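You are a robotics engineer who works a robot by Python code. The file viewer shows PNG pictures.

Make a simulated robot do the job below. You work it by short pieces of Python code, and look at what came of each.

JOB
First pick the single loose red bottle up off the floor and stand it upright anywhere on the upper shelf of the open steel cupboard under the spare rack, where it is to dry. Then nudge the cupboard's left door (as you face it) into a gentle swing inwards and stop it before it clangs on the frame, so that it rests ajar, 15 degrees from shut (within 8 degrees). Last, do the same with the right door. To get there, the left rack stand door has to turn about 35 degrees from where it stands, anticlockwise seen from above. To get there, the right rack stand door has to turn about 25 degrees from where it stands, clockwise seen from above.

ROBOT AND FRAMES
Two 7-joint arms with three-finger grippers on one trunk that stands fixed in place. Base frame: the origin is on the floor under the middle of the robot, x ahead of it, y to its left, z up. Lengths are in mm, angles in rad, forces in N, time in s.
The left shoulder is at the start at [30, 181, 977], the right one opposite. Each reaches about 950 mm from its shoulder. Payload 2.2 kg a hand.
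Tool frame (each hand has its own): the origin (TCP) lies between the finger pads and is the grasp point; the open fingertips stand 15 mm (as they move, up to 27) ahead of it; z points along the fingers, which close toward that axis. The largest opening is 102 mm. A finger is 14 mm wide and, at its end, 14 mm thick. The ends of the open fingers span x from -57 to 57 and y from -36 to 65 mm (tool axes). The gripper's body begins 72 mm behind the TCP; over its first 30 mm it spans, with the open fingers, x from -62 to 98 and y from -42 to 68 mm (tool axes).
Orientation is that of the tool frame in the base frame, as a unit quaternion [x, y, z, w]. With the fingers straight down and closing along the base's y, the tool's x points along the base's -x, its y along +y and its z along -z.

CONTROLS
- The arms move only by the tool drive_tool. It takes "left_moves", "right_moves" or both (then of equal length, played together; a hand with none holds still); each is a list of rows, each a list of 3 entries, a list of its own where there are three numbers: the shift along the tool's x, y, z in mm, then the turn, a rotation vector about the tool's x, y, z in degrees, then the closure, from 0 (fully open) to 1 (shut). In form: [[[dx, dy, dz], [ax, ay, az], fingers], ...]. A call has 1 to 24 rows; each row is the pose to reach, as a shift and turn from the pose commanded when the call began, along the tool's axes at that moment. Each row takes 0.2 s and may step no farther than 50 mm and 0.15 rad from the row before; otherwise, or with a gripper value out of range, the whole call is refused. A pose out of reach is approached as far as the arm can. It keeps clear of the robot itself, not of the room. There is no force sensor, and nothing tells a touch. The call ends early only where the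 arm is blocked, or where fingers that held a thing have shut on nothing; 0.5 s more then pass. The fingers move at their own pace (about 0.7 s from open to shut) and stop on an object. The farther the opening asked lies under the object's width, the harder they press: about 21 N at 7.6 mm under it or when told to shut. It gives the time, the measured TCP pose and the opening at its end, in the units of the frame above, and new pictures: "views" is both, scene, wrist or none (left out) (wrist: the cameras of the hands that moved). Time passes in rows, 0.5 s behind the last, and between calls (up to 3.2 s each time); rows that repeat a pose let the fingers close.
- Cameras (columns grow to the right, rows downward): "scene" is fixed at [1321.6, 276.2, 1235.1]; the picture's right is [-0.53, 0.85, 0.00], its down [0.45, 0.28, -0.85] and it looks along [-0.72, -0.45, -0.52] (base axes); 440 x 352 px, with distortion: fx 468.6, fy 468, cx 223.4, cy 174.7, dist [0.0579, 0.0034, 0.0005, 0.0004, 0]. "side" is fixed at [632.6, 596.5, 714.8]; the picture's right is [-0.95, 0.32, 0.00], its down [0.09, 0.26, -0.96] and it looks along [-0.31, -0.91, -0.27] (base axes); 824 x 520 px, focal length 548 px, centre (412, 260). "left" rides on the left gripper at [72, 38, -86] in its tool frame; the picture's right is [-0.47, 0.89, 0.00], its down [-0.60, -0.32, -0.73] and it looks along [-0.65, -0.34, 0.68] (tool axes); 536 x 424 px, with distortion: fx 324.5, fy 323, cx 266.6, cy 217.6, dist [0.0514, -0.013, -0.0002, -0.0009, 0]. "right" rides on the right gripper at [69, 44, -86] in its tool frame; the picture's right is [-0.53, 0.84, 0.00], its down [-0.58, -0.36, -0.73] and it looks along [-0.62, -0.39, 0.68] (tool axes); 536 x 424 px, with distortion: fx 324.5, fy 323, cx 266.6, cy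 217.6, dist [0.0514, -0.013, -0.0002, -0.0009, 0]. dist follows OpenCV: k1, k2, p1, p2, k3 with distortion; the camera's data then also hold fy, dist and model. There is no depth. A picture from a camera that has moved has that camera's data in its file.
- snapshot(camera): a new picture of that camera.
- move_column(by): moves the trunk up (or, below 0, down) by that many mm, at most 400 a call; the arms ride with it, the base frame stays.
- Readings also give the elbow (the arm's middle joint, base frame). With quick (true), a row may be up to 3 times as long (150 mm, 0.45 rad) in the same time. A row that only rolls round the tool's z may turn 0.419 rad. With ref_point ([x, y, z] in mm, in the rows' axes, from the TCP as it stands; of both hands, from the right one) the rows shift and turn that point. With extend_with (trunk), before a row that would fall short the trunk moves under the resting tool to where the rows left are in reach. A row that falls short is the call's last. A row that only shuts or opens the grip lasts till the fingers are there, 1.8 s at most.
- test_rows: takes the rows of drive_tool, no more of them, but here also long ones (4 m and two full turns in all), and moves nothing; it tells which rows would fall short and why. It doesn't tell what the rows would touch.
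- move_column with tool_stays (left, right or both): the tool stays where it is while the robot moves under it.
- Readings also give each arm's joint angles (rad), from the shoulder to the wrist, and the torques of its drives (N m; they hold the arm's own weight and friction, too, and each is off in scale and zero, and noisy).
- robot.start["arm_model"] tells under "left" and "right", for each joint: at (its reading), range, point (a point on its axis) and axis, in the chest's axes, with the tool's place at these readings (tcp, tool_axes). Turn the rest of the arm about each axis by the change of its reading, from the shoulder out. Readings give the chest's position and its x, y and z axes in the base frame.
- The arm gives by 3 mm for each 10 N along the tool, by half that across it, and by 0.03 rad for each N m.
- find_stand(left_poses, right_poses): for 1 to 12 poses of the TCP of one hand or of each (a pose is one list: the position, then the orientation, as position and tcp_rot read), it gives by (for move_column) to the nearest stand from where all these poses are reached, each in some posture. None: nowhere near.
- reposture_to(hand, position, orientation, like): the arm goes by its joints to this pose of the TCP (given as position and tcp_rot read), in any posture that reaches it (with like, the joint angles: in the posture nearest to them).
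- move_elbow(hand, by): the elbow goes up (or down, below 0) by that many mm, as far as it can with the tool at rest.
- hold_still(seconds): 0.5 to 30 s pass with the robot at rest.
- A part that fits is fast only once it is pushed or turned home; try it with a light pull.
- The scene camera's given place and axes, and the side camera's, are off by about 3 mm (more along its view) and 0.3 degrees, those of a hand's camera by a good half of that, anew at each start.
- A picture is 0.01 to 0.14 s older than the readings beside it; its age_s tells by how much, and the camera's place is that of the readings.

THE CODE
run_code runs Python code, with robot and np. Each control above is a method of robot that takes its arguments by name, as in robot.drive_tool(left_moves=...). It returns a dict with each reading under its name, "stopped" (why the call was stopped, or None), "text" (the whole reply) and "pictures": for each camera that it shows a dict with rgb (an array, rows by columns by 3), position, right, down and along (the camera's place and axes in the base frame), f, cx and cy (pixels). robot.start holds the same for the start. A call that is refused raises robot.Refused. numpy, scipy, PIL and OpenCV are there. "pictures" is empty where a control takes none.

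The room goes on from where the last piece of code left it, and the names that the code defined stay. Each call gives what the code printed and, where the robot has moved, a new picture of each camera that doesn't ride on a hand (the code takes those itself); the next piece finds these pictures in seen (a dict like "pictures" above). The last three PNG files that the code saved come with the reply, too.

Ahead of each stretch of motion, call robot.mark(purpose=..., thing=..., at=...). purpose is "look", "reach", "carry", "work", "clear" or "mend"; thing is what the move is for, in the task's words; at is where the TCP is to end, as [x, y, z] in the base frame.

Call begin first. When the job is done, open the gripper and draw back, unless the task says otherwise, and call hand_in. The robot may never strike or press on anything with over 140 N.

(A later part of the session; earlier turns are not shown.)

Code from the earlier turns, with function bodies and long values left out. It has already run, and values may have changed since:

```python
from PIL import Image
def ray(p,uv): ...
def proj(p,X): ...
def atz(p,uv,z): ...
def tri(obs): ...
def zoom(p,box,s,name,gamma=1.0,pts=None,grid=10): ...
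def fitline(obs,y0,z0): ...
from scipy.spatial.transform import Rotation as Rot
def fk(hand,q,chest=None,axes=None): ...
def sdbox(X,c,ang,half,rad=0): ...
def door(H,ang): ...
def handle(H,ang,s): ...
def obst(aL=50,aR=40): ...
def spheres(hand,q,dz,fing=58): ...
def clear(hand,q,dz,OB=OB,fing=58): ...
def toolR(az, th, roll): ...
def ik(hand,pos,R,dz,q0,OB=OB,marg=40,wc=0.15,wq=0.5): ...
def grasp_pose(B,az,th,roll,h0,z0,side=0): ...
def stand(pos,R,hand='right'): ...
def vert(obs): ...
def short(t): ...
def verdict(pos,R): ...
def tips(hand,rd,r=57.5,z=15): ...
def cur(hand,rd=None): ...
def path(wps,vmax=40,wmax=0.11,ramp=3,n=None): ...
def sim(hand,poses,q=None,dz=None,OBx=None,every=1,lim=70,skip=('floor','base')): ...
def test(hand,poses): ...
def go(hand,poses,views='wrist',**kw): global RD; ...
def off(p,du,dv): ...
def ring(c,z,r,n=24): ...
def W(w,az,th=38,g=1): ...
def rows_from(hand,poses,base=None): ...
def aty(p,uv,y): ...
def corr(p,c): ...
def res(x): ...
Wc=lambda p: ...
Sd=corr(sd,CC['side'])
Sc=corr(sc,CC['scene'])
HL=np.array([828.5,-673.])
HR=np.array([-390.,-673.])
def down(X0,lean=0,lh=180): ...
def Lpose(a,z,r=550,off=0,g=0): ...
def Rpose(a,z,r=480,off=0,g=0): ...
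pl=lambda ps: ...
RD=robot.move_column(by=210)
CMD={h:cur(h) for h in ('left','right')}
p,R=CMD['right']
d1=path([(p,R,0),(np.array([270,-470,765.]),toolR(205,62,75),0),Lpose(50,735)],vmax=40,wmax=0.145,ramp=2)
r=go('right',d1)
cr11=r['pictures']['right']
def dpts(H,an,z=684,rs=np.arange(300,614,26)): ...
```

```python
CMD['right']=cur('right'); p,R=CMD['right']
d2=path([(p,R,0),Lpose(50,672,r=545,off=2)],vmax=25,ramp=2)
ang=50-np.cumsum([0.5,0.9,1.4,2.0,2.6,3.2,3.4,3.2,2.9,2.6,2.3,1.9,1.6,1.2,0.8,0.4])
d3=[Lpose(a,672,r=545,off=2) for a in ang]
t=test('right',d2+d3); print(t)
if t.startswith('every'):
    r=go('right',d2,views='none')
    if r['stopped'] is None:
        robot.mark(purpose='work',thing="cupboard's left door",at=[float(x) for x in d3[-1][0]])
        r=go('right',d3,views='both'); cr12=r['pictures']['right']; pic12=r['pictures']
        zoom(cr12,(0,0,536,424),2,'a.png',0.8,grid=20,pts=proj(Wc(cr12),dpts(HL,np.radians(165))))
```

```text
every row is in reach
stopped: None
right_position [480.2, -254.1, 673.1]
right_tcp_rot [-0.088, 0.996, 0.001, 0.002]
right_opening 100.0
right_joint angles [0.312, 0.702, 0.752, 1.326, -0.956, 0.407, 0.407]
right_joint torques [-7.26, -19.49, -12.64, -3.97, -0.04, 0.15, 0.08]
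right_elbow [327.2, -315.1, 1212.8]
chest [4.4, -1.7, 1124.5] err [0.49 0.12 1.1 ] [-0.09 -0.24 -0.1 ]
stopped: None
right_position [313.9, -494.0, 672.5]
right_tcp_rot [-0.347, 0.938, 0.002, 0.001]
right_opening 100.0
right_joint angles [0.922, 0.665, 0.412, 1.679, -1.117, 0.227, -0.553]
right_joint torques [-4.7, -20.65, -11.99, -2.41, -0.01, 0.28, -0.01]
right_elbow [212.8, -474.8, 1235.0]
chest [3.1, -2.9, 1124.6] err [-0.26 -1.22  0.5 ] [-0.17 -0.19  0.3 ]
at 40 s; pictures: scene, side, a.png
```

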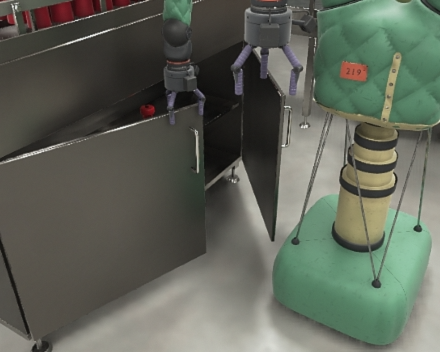

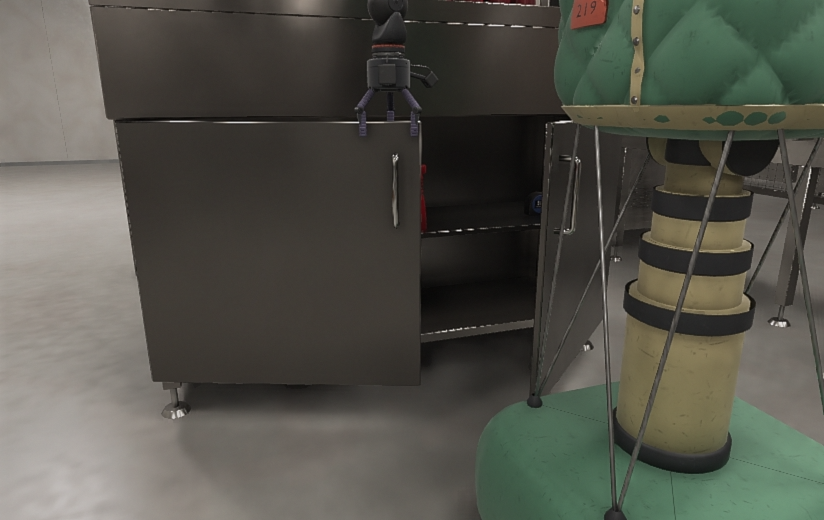

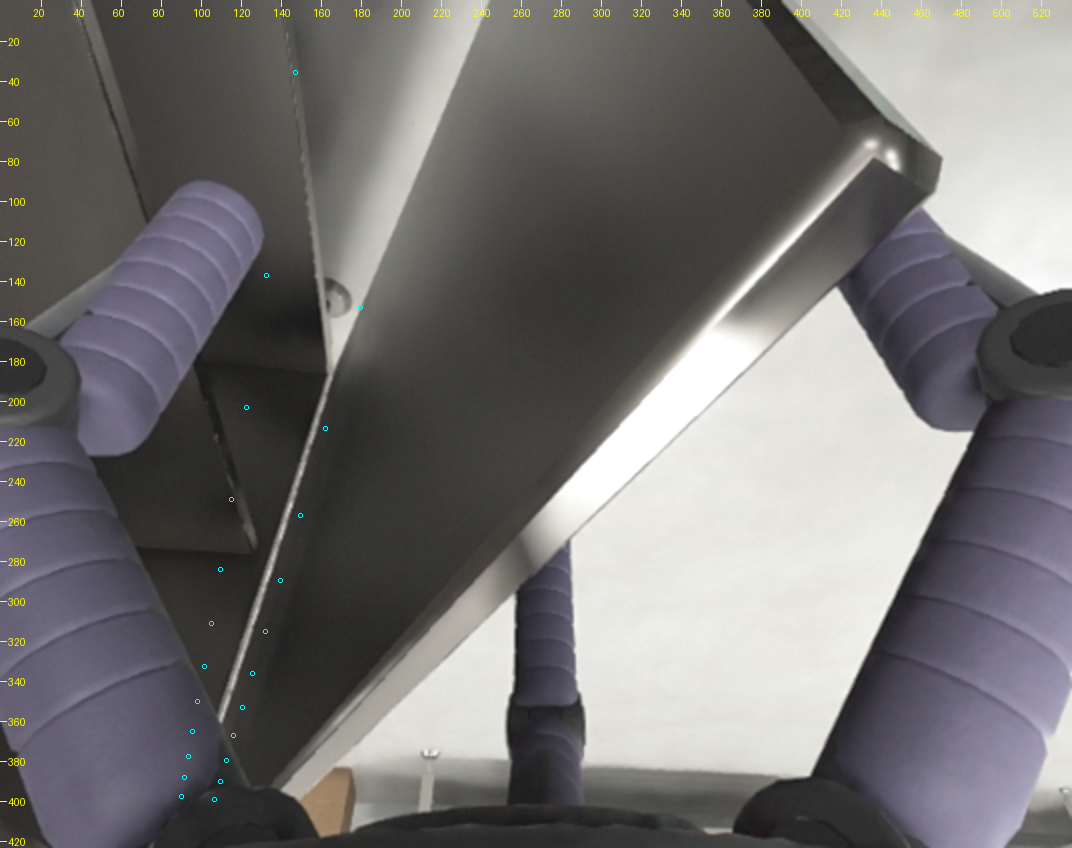

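```python
for uv in [(463,97),(285,268),(147,392)]:
    X=atz(Wc(cr12),uv,684); d=X[:2]-HL; print(X,180-np.degrees(np.arctan2(d[1],d[0])-0)-np.degrees(6/np.linalg.norm(d)))
for uv in [(357,0),(200,250)]:
    X=atz(Wc(cr11),uv,684); d=X[:2]-HL; print(X,180-np.degrees(np.arctan2(d[1],d[0])-0)-np.degrees(6/np.linalg.norm(d)))
X,e=tri([(Sc,(206,253)),(Sd,(419.5,386))]); d=X[:2]-[832.7,-668]; print(X,e,180-np.degrees(np.arctan2(d[1],d[0])))
c=robot.snapshot(camera='right')['pictures']['right']; print(np.abs(c['rgb'].astype(float)-cr12['rgb']).mean())
```

```text
[ 263.7  -456.47  684.  ] 20.406869110732035
[ 339.2  -483.88  684.  ] 20.477037129508314
[ 517.72 -556.42  684.  ] 19.526235521686285
[ 446.04 -203.39  684.  ] 50.272174968752424
[ 555.01 -333.86  684.  ] 50.327326512280194
[ 260.52 -454.38  103.39] [0.1, 0.1] 20.47299569844992
8.793762613817703
at 40 s; pictures: none, as the robot has not moved
```

```python
Image.fromarray(np.hstack([cr12['rgb'],c['rgb']])).save('a.png')
```

```text
at 40 s; pictures: a.png
```

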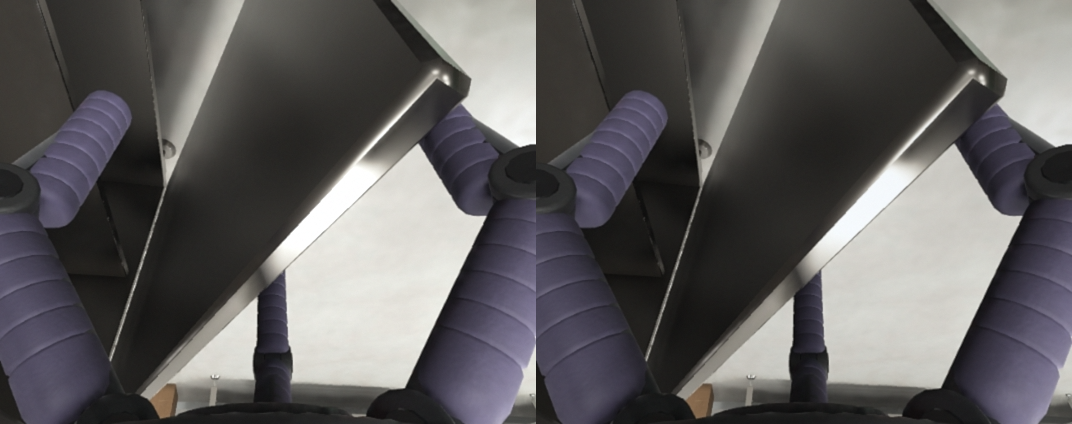

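```python
ang=19.1-np.cumsum([0.6,1.2,1.5,1.2,0.6,0.2])
d4=[Lpose(a,672,r=545,off=2) for a in ang]
t=test('right',d4); print(t)
if t.startswith('every'):
    robot.mark(purpose='work',thing="cupboard's left door",at=[float(x) for x in d4[-1][0]])
    r=go('right',d4,views='wrist'); cr13=r['pictures']['right']
    zoom(cr13,(0,0,536,424),2,'a.png',0.8,grid=20,pts=proj(Wc(cr13),dpts(HL,np.radians(165))))
```

```text
every row is in reach
stopped: None
right_position [300.3, -543.7, 671.7]
right_tcp_rot [-0.391, 0.92, 0.002, 0.002]
right_opening 100.0
right_joint angles [1.0, 0.784, 0.176, 1.726, -0.857, 0.241, -0.99]
right_joint torques [-4.4, -22.19, -12.04, -2.91, -0.04, 0.26, 0.07]
right_elbow [195.0, -495.3, 1233.9]
chest [3.1, -3.0, 1124.6] err [ 0.59 -2.64 -0.3 ] [-0.12 -0.3   0.15]
at 42 s; pictures: scene, side, a.png
```

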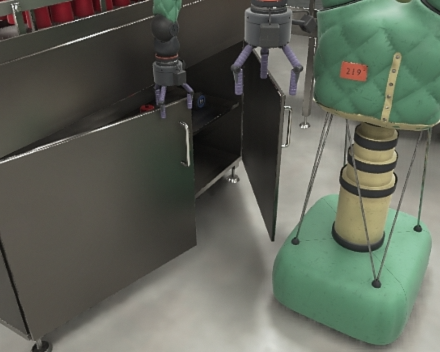

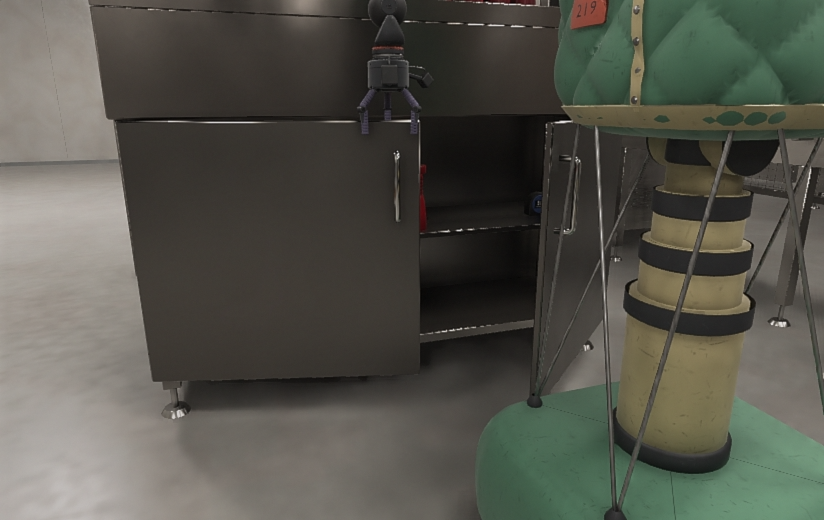

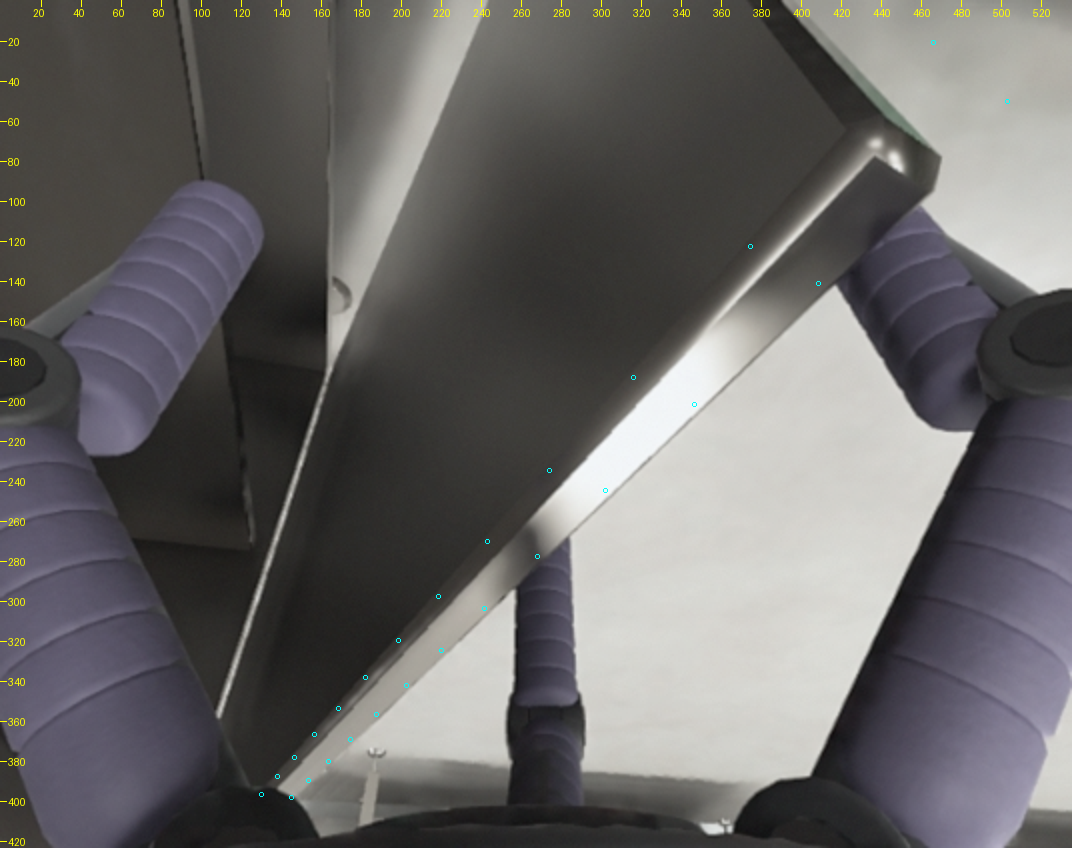

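```python
CMD['right']=cur('right'); p,R=CMD['right']
e0=path([(p,R,0),(p+[2,8,12],R,0),(p+[3,16,70],R,0)],vmax=25,ramp=2)
e1=path([e0[-1],Rpose(40,735,off=-25)],vmax=38,ramp=2)
q=sim('right',e0+e1,every=2,OBx=obst(15,40))
t=test('right',e0+e1); print(t)
if t.startswith('every'):
    robot.mark(purpose='clear',thing="cupboard's left door",at=[float(x) for x in e0[-1][0]])
    r=go('right',e0); cr14=r['pictures']['right']
    zoom(cr14,(0,0,536,424),2,'a.png',0.8,grid=20,pts=proj(Wc(cr14),dpts(HL,np.radians(165))))
```

```text
0 [ 302. -538.  678.] [ 0.99  0.78  0.18  1.73 -0.85  0.25 -0.98] 0.0 {'Ldoor': (2, 'fing'), 'Lh': (38, 'fing'), 'apron': (58, 'fing')}
2 [ 303. -529.  716.] [ 0.96  0.67  0.19  1.8  -0.81  0.27 -1.  ] 0.0 {'Ldoor': (20, 'fing'), 'apron': (67, 'fing')}
4 [ 303. -528.  742.] [ 0.95  0.62  0.17  1.85 -0.75  0.29 -1.05] 0.0 {'Ldoor': (42, 'fing'), 'apron': (69, 'fing')}
6 [ 264. -509.  741.] [ 0.98  0.52  0.3   1.89 -0.98  0.27 -0.83] 0.0 {'Ldoor': (44, 'fing')}
8 [ 198. -479.  739.] [ 1.05  0.3   0.62  1.88 -1.31  0.27 -0.54] 0.0 {'Ldoor': (48, 'fing')}
10 [ 132. -448.  738.] [ 1.14  0.08  0.91  1.86 -1.55  0.29 -0.35] 0.0 {}
12 [  66. -417.  737.] [ 1.27 -0.11  1.15  1.85 -1.76  0.32 -0.23] 0.0 {'Rdoor': (46, 'fing')}
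14 [   7. -390.  735.] [ 1.42 -0.26  1.34  1.85 -1.96  0.34 -0.15] 0.0 {'Rdoor': (40, 'fing')}
15 [  -6. -384.  735.] [ 1.46 -0.29  1.37  1.85 -2.02  0.35 -0.13] 0.0 {'Rdoor': (39, 'fing')}
every row is in reach
stopped: None
right_position [303.8, -524.5, 743.8]
right_tcp_rot [-0.391, 0.92, 0.001, 0.003]
right_opening 100.0
right_joint angles [0.946, 0.609, 0.157, 1.881, -0.773, 0.284, -1.028]
right_joint torques [-5.31, -20.96, -12.6, -3.17, 0.12, 0.31, 0.0]
right_elbow [184.2, -471.4, 1299.0]
chest [3.0, -2.9, 1124.5] err [0.5 3.2 2.1] [ 0.15 -0.06 -0.  ]
at 44 s; pictures: scene, side, a.png
```

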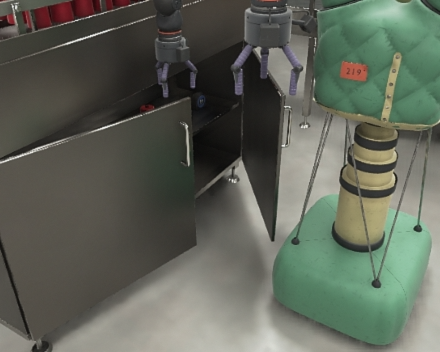

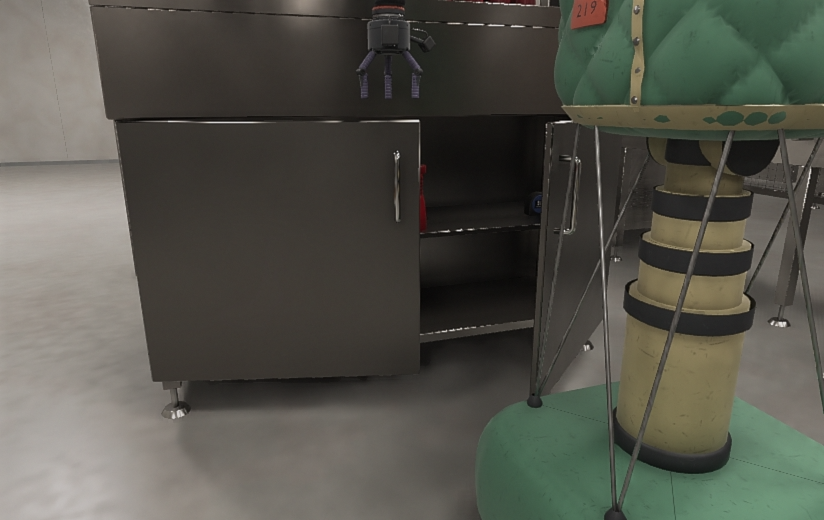

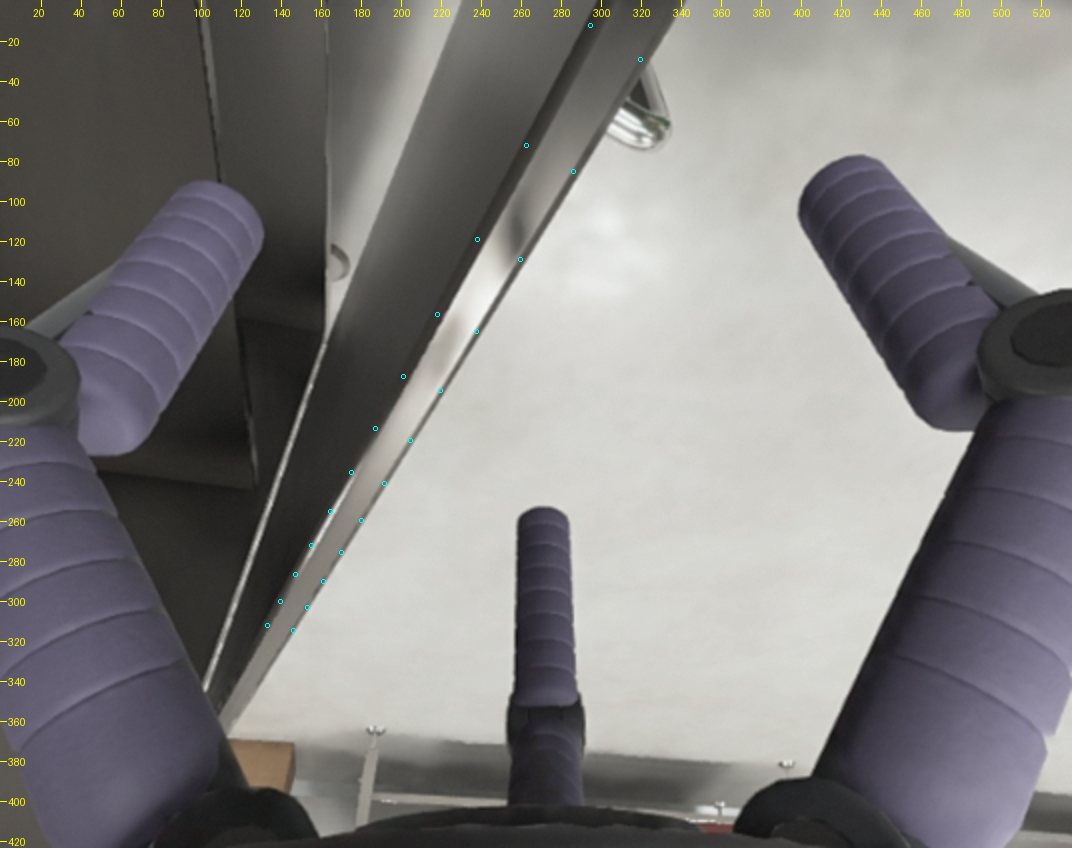

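```python
e1=path([(*CMD['right'],0),Rpose(40,730,off=-25)],vmax=38,ramp=2)
t=test('right',e1+[Rpose(40,668,off=-25),Rpose(28,668,off=-44),Rpose(15,668,off=-44),Rpose(15,770,off=-25)]); print(t)
if t.startswith('every'):
    robot.mark(purpose='reach',thing="cupboard's right door",at=[float(x) for x in Rpose(40,668,off=-25)[0]])
    r=go('right',e1); cr15=r['pictures']['right']
    zoom(cr15,(0,0,536,424),2,'a.png',0.8,grid=20,pts=proj(Wc(cr15),dpts(HR,np.radians(40),rs=np.arange(405,614,26))))
```

```text
every row is in reach
stopped: None
right_position [-7.1, -381.4, 734.1]
right_tcp_rot [-0.339, 0.931, 0.023, -0.137]
right_opening 100.0
right_joint angles [1.477, -0.202, 1.285, 1.906, -2.19, 0.379, 0.038]
right_joint torques [-1.43, -9.78, -9.69, 0.14, 0.24, 0.66, 0.0]
right_elbow [43.8, -396.4, 1302.9]
chest [2.2, -1.6, 1126.1] err [-0.87  2.21  4.1 ] [0.13 0.03 0.  ]
at 46 s; pictures: scene, side, a.png
```

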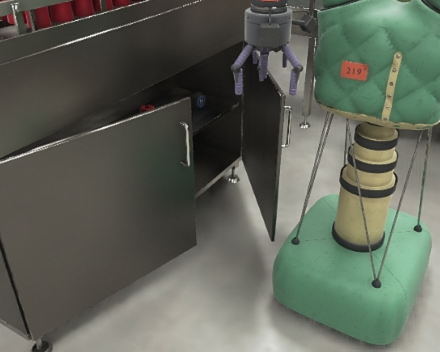

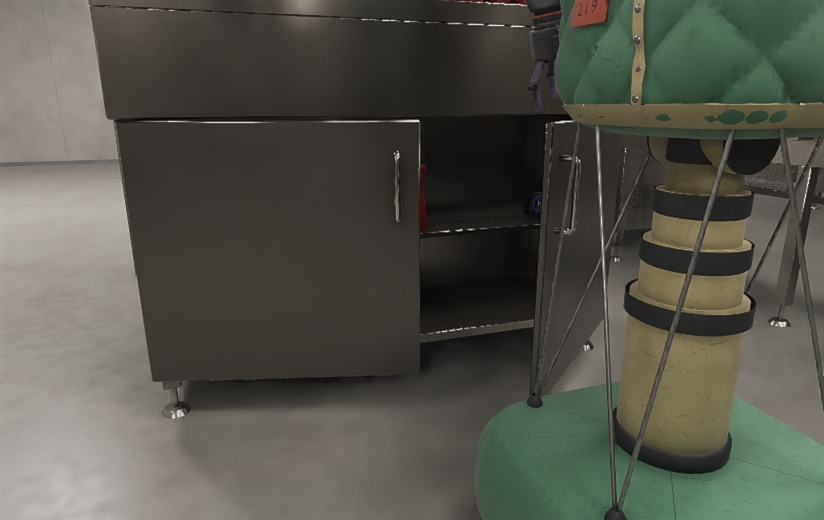

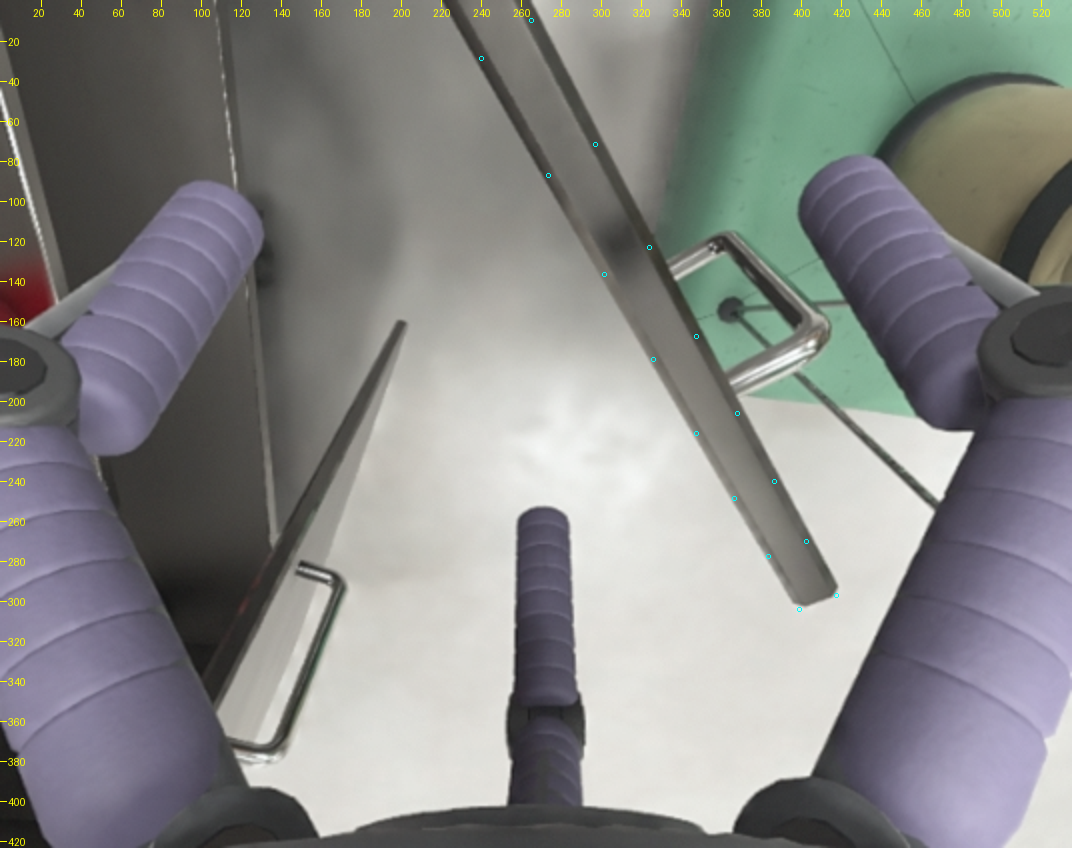

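```python
CMD['right']=cur('right'); p,R=CMD['right']
e2=path([(p,R,0.2),Rpose(40,673,off=-15,g=0.25)],vmax=20,ramp=2)
st=np.array([0.6,1.0,1.4,2.0,2.7,3.3,3.4,3.1,2.7,2.2,1.7,1.2,0.8,0.4]); end=15.3-np.degrees(15.5/480)
ang=40-np.cumsum(st)/st.sum()*(40-end)
e3=[Rpose(a,673,off=-15,g=0.25) for a in ang]
sim('right',e2+e3,every=3,OBx=obst(15,40),skip=('Rdoor','Rh','base','floor'))
t=test('right',e2+e3); print(t)
if t.startswith('every'):
    r=go('right',e2,views='none')
    if r['stopped'] is None:
        robot.mark(purpose='work',thing="cupboard's right door",at=[float(x) for x in e3[-1][0]])
        r=go('right',e3); cr16=r['pictures']['right']
        zoom(cr16,(0,0,536,424),2,'a.png',0.8,grid=20,pts=proj(Wc(cr16),np.r_[dpts(HR,np.radians(15),rs=np.arange(431,614,26)),dpts(HL,np.radians(165))]))
```

```text
0 [  -8. -381.  727.] [ 1.47 -0.17  1.29  1.88 -2.2   0.39  0.05] 0.0 {}
3 [ -12. -377.  680.] [ 1.49  0.02  1.32  1.75 -2.37  0.44  0.21] 0.0 {}
6 [  -4. -387.  673.] [ 1.47  0.06  1.31  1.71 -2.31  0.43  0.21] 0.0 {}
9 [  24. -429.  673.] [ 1.39  0.15  1.16  1.68 -2.07  0.39  0.14] 0.0 {}
12 [  59. -503.  673.] [ 1.33  0.35  0.86  1.66 -1.7   0.36 -0.03] 0.0 {}
15 [  76. -556.  673.] [ 1.32  0.44  0.73  1.58 -1.38  0.37 -0.25] 0.0 {'apron': (57, 'fing')}
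18 [  80. -576.  673.] [ 1.32  0.47  0.69  1.54 -1.26  0.38 -0.33] 0.0 {'apron': (39, 'fing')}
every row is in reach
stopped: None
right_position [-12.8, -376.3, 669.9]
right_tcp_rot [-0.34, 0.93, 0.025, -0.138]
right_opening 74.4
right_joint angles [1.503, -0.065, 1.47, 1.632, -2.297, 0.407, 0.127]
right_joint torques [-1.42, -11.3, -8.34, -0.09, 0.1, 0.69, 0.04]
right_elbow [37.8, -412.6, 1236.0]
chest [2.2, -1.7, 1126.1] err [-0.14 -0.35 -3.1 ] [-0.11  0.08 -0.17]
stopped: None
right_position [78.9, -576.1, 668.8]
right_tcp_rot [-0.116, 0.983, -0.009, -0.142]
right_opening 74.4
right_joint angles [1.326, 0.489, 0.661, 1.559, -1.297, 0.379, -0.291]
right_joint torques [-1.99, -19.33, -12.22, -2.4, 0.05, 0.63, -0.08]
right_elbow [97.8, -501.2, 1231.4]
chest [2.0, -1.9, 1125.5] err [-1.42 -0.16 -4.2 ] [0.08 0.37 0.  ]
at 51 s; pictures: scene, side, a.png
```

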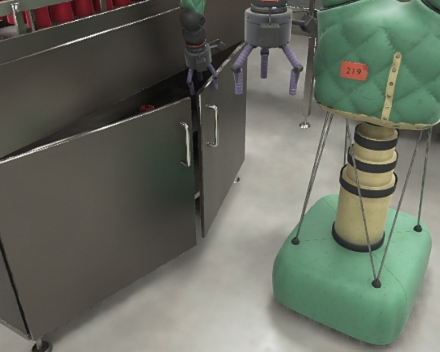

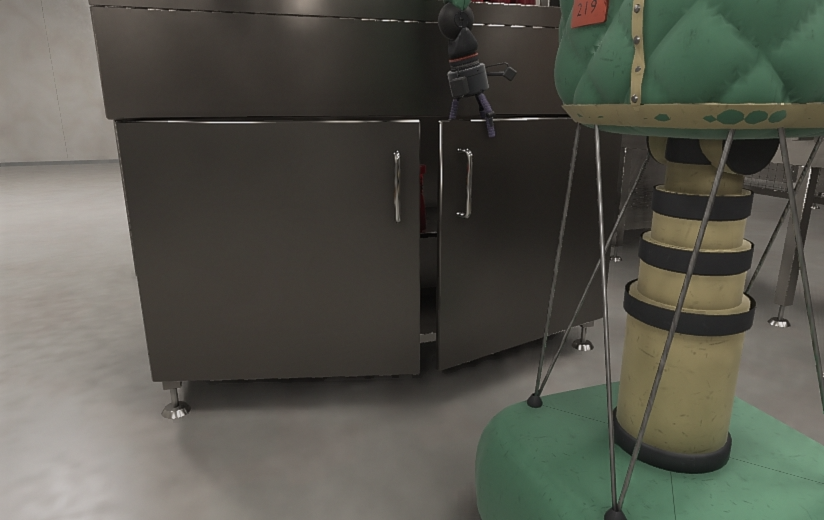

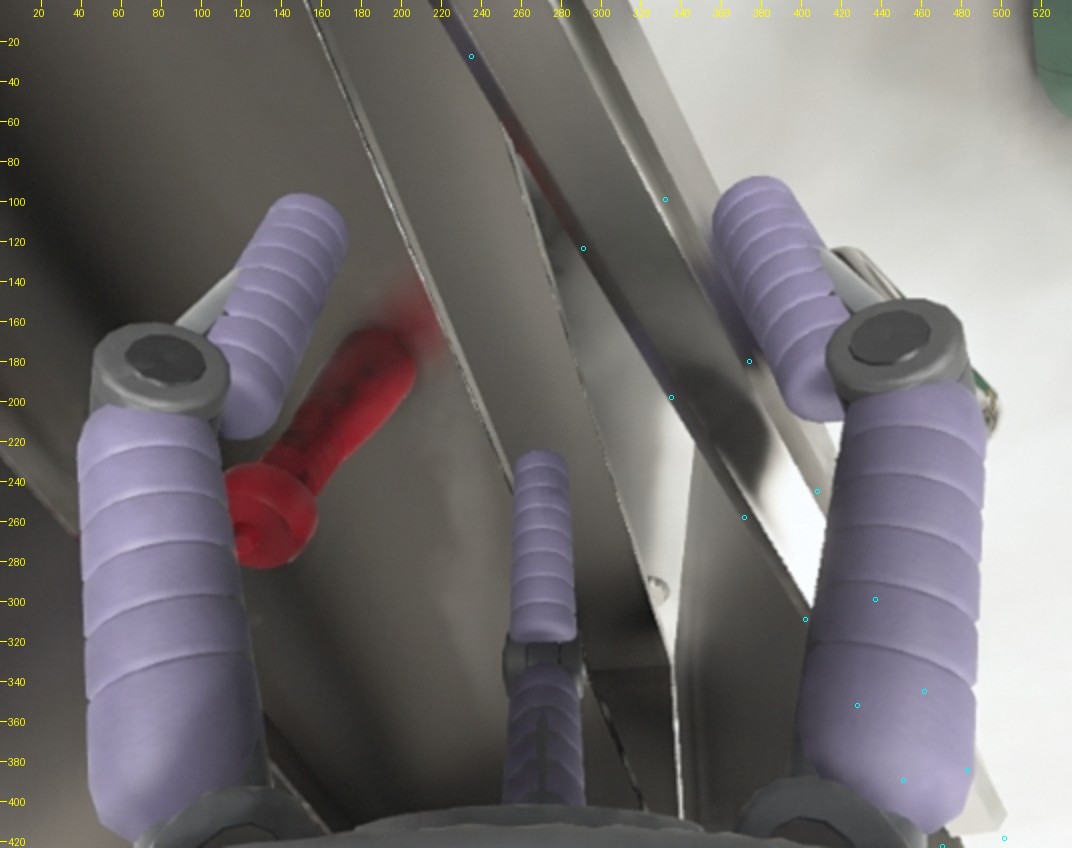

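```python
CMD['right']=cur('right'); p,R=CMD['right']
f=path([(p,R,0.25),(p+[-1,7,14],R,0.25),(p+[0,15,62],R,0.25),(np.array([130,-470,810.]),R,0)],vmax=28,ramp=2)
sim('right',f,every=1,OBx=obst(15,15))
t=test('right',f); print(t)
if t.startswith('every'):
    robot.mark(purpose='clear',thing="cupboard's right door",at=[float(x) for x in f[-1][0]])
    r=go('right',f); cr17=r['pictures']['right']
    zoom(cr17,(0,0,536,424),2,'a.png',0.8,grid=20,pts=proj(Wc(cr17),np.r_[dpts(HR,np.radians(15),rs=np.arange(483,614,26)),dpts(HL,np.radians(165))]))
```

```text
0 [  78. -571.  678.] [ 1.32  0.46  0.68  1.57 -1.3   0.38 -0.28] 0.0 {'Rdoor': (15, 'fing'), 'Rh': (66, 'fing'), 'apron': (44, 'fing')}
1 [  78. -566.  699.] [ 1.31  0.39  0.68  1.63 -1.27  0.39 -0.31] 0.0 {'Rdoor': (23, 'fing'), 'apron': (49, 'fing')}
2 [  79. -562.  726.] [ 1.3   0.32  0.67  1.69 -1.22  0.4  -0.35] 0.0 {'Rdoor': (29, 'fing'), 'apron': (53, 'fing')}
3 [  82. -552.  751.] [ 1.28  0.23  0.69  1.75 -1.18  0.41 -0.38] 0.0 {'Rdoor': (39, 'fing'), 'apron': (63, 'fing')}
4 [  90. -536.  771.] [ 1.25  0.15  0.71  1.8  -1.15  0.43 -0.38] 0.0 {'Rdoor': (53, 'fing')}
5 [ 101. -517.  787.] [ 1.2   0.08  0.74  1.84 -1.13  0.45 -0.36] 0.0 {'Rdoor': (68, 'fing')}
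6 [ 114. -496.  800.] [ 1.14  0.01  0.77  1.88 -1.11  0.47 -0.32] 0.0 {}
7 [ 125. -479.  807.] [ 1.09 -0.03  0.8   1.9  -1.1   0.49 -0.28] 0.0 {}
8 [ 130. -470.  810.] [ 1.06 -0.05  0.81  1.92 -1.1   0.5  -0.26] 0.0 {}
every row is in reach
stopped: None
right_position [129.8, -470.1, 809.3]
right_tcp_rot [-0.117, 0.983, -0.01, -0.141]
right_opening 98.3
right_joint angles [1.068, 0.023, 0.691, 2.005, -1.164, 0.475, -0.185]
right_joint torques [-2.74, -14.36, -11.54, -2.31, 0.07, 0.55, -0.06]
right_elbow [104.6, -412.7, 1366.6]
chest [2.4, -2.1, 1126.3] err [-0.2 -0.1 -0.7] [ 0.14 -0.1  -0.1 ]
at 53 s; pictures: scene, side, a.png
```

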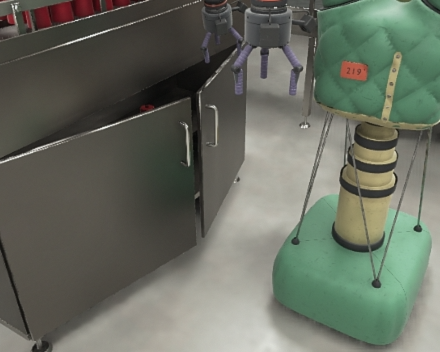

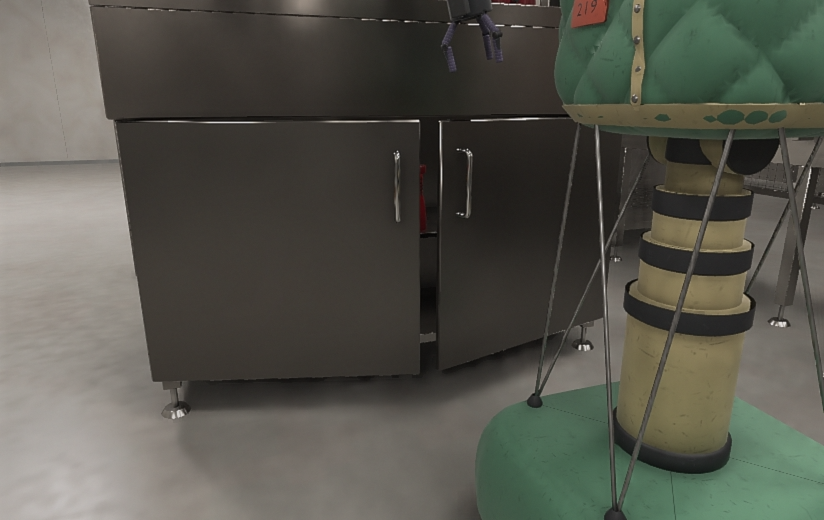

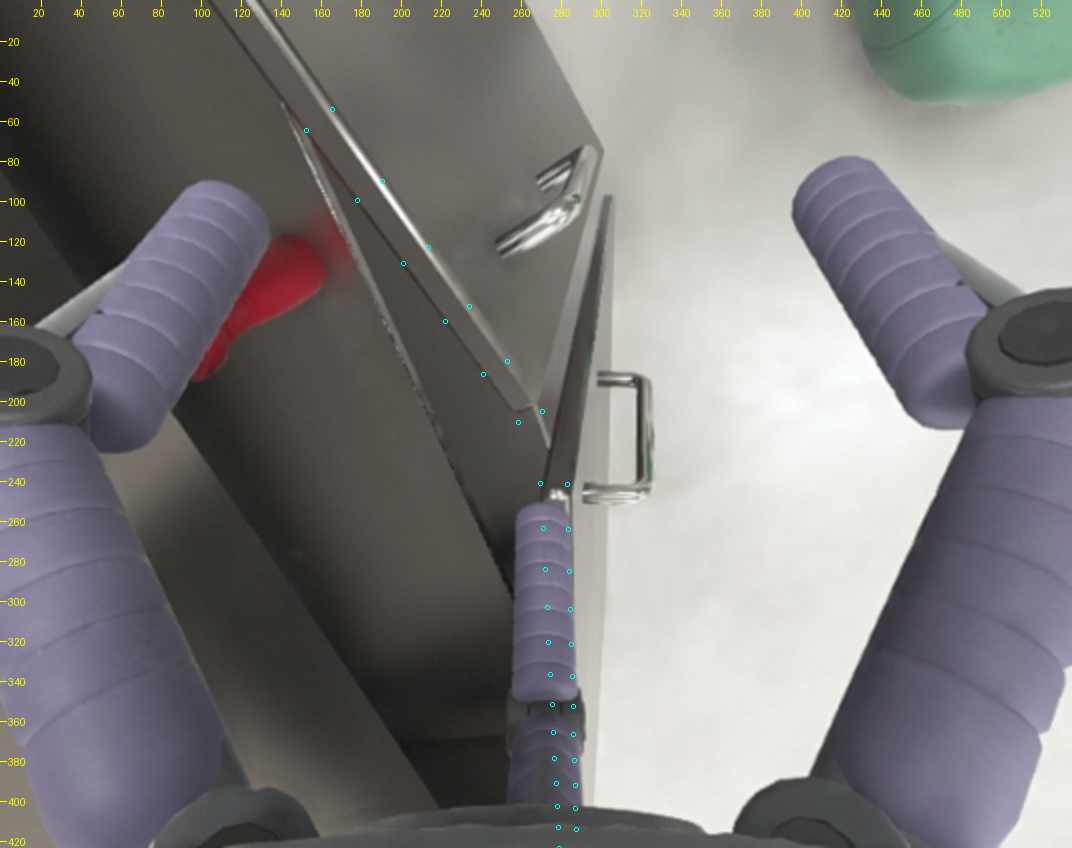

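```python
X,e=tri([(Sc,(196.5,245)),(Sd,(419,374.5))]); d=X[:2]-[830,-667]; print('left',X,e,180-np.degrees(np.arctan2(d[1],d[0])))
X,e=tri([(Sc,(205,237.5)),(Sd,(442,370.5))]); d=X[:2]-[-391.5,-667]; print('right',X,e,np.degrees(np.arctan2(d[1],d[0])))
```

```text
left [ 242.43 -508.45  102.79] [0.5, 0.5] 15.100622605623528
right [ 185.71 -508.03  101.68] [2.0, 2.0] 15.398412228793699
at 53 s; pictures: none, as the robot has not moved
```

Request:
hand_in()

```text
Handed in.
```

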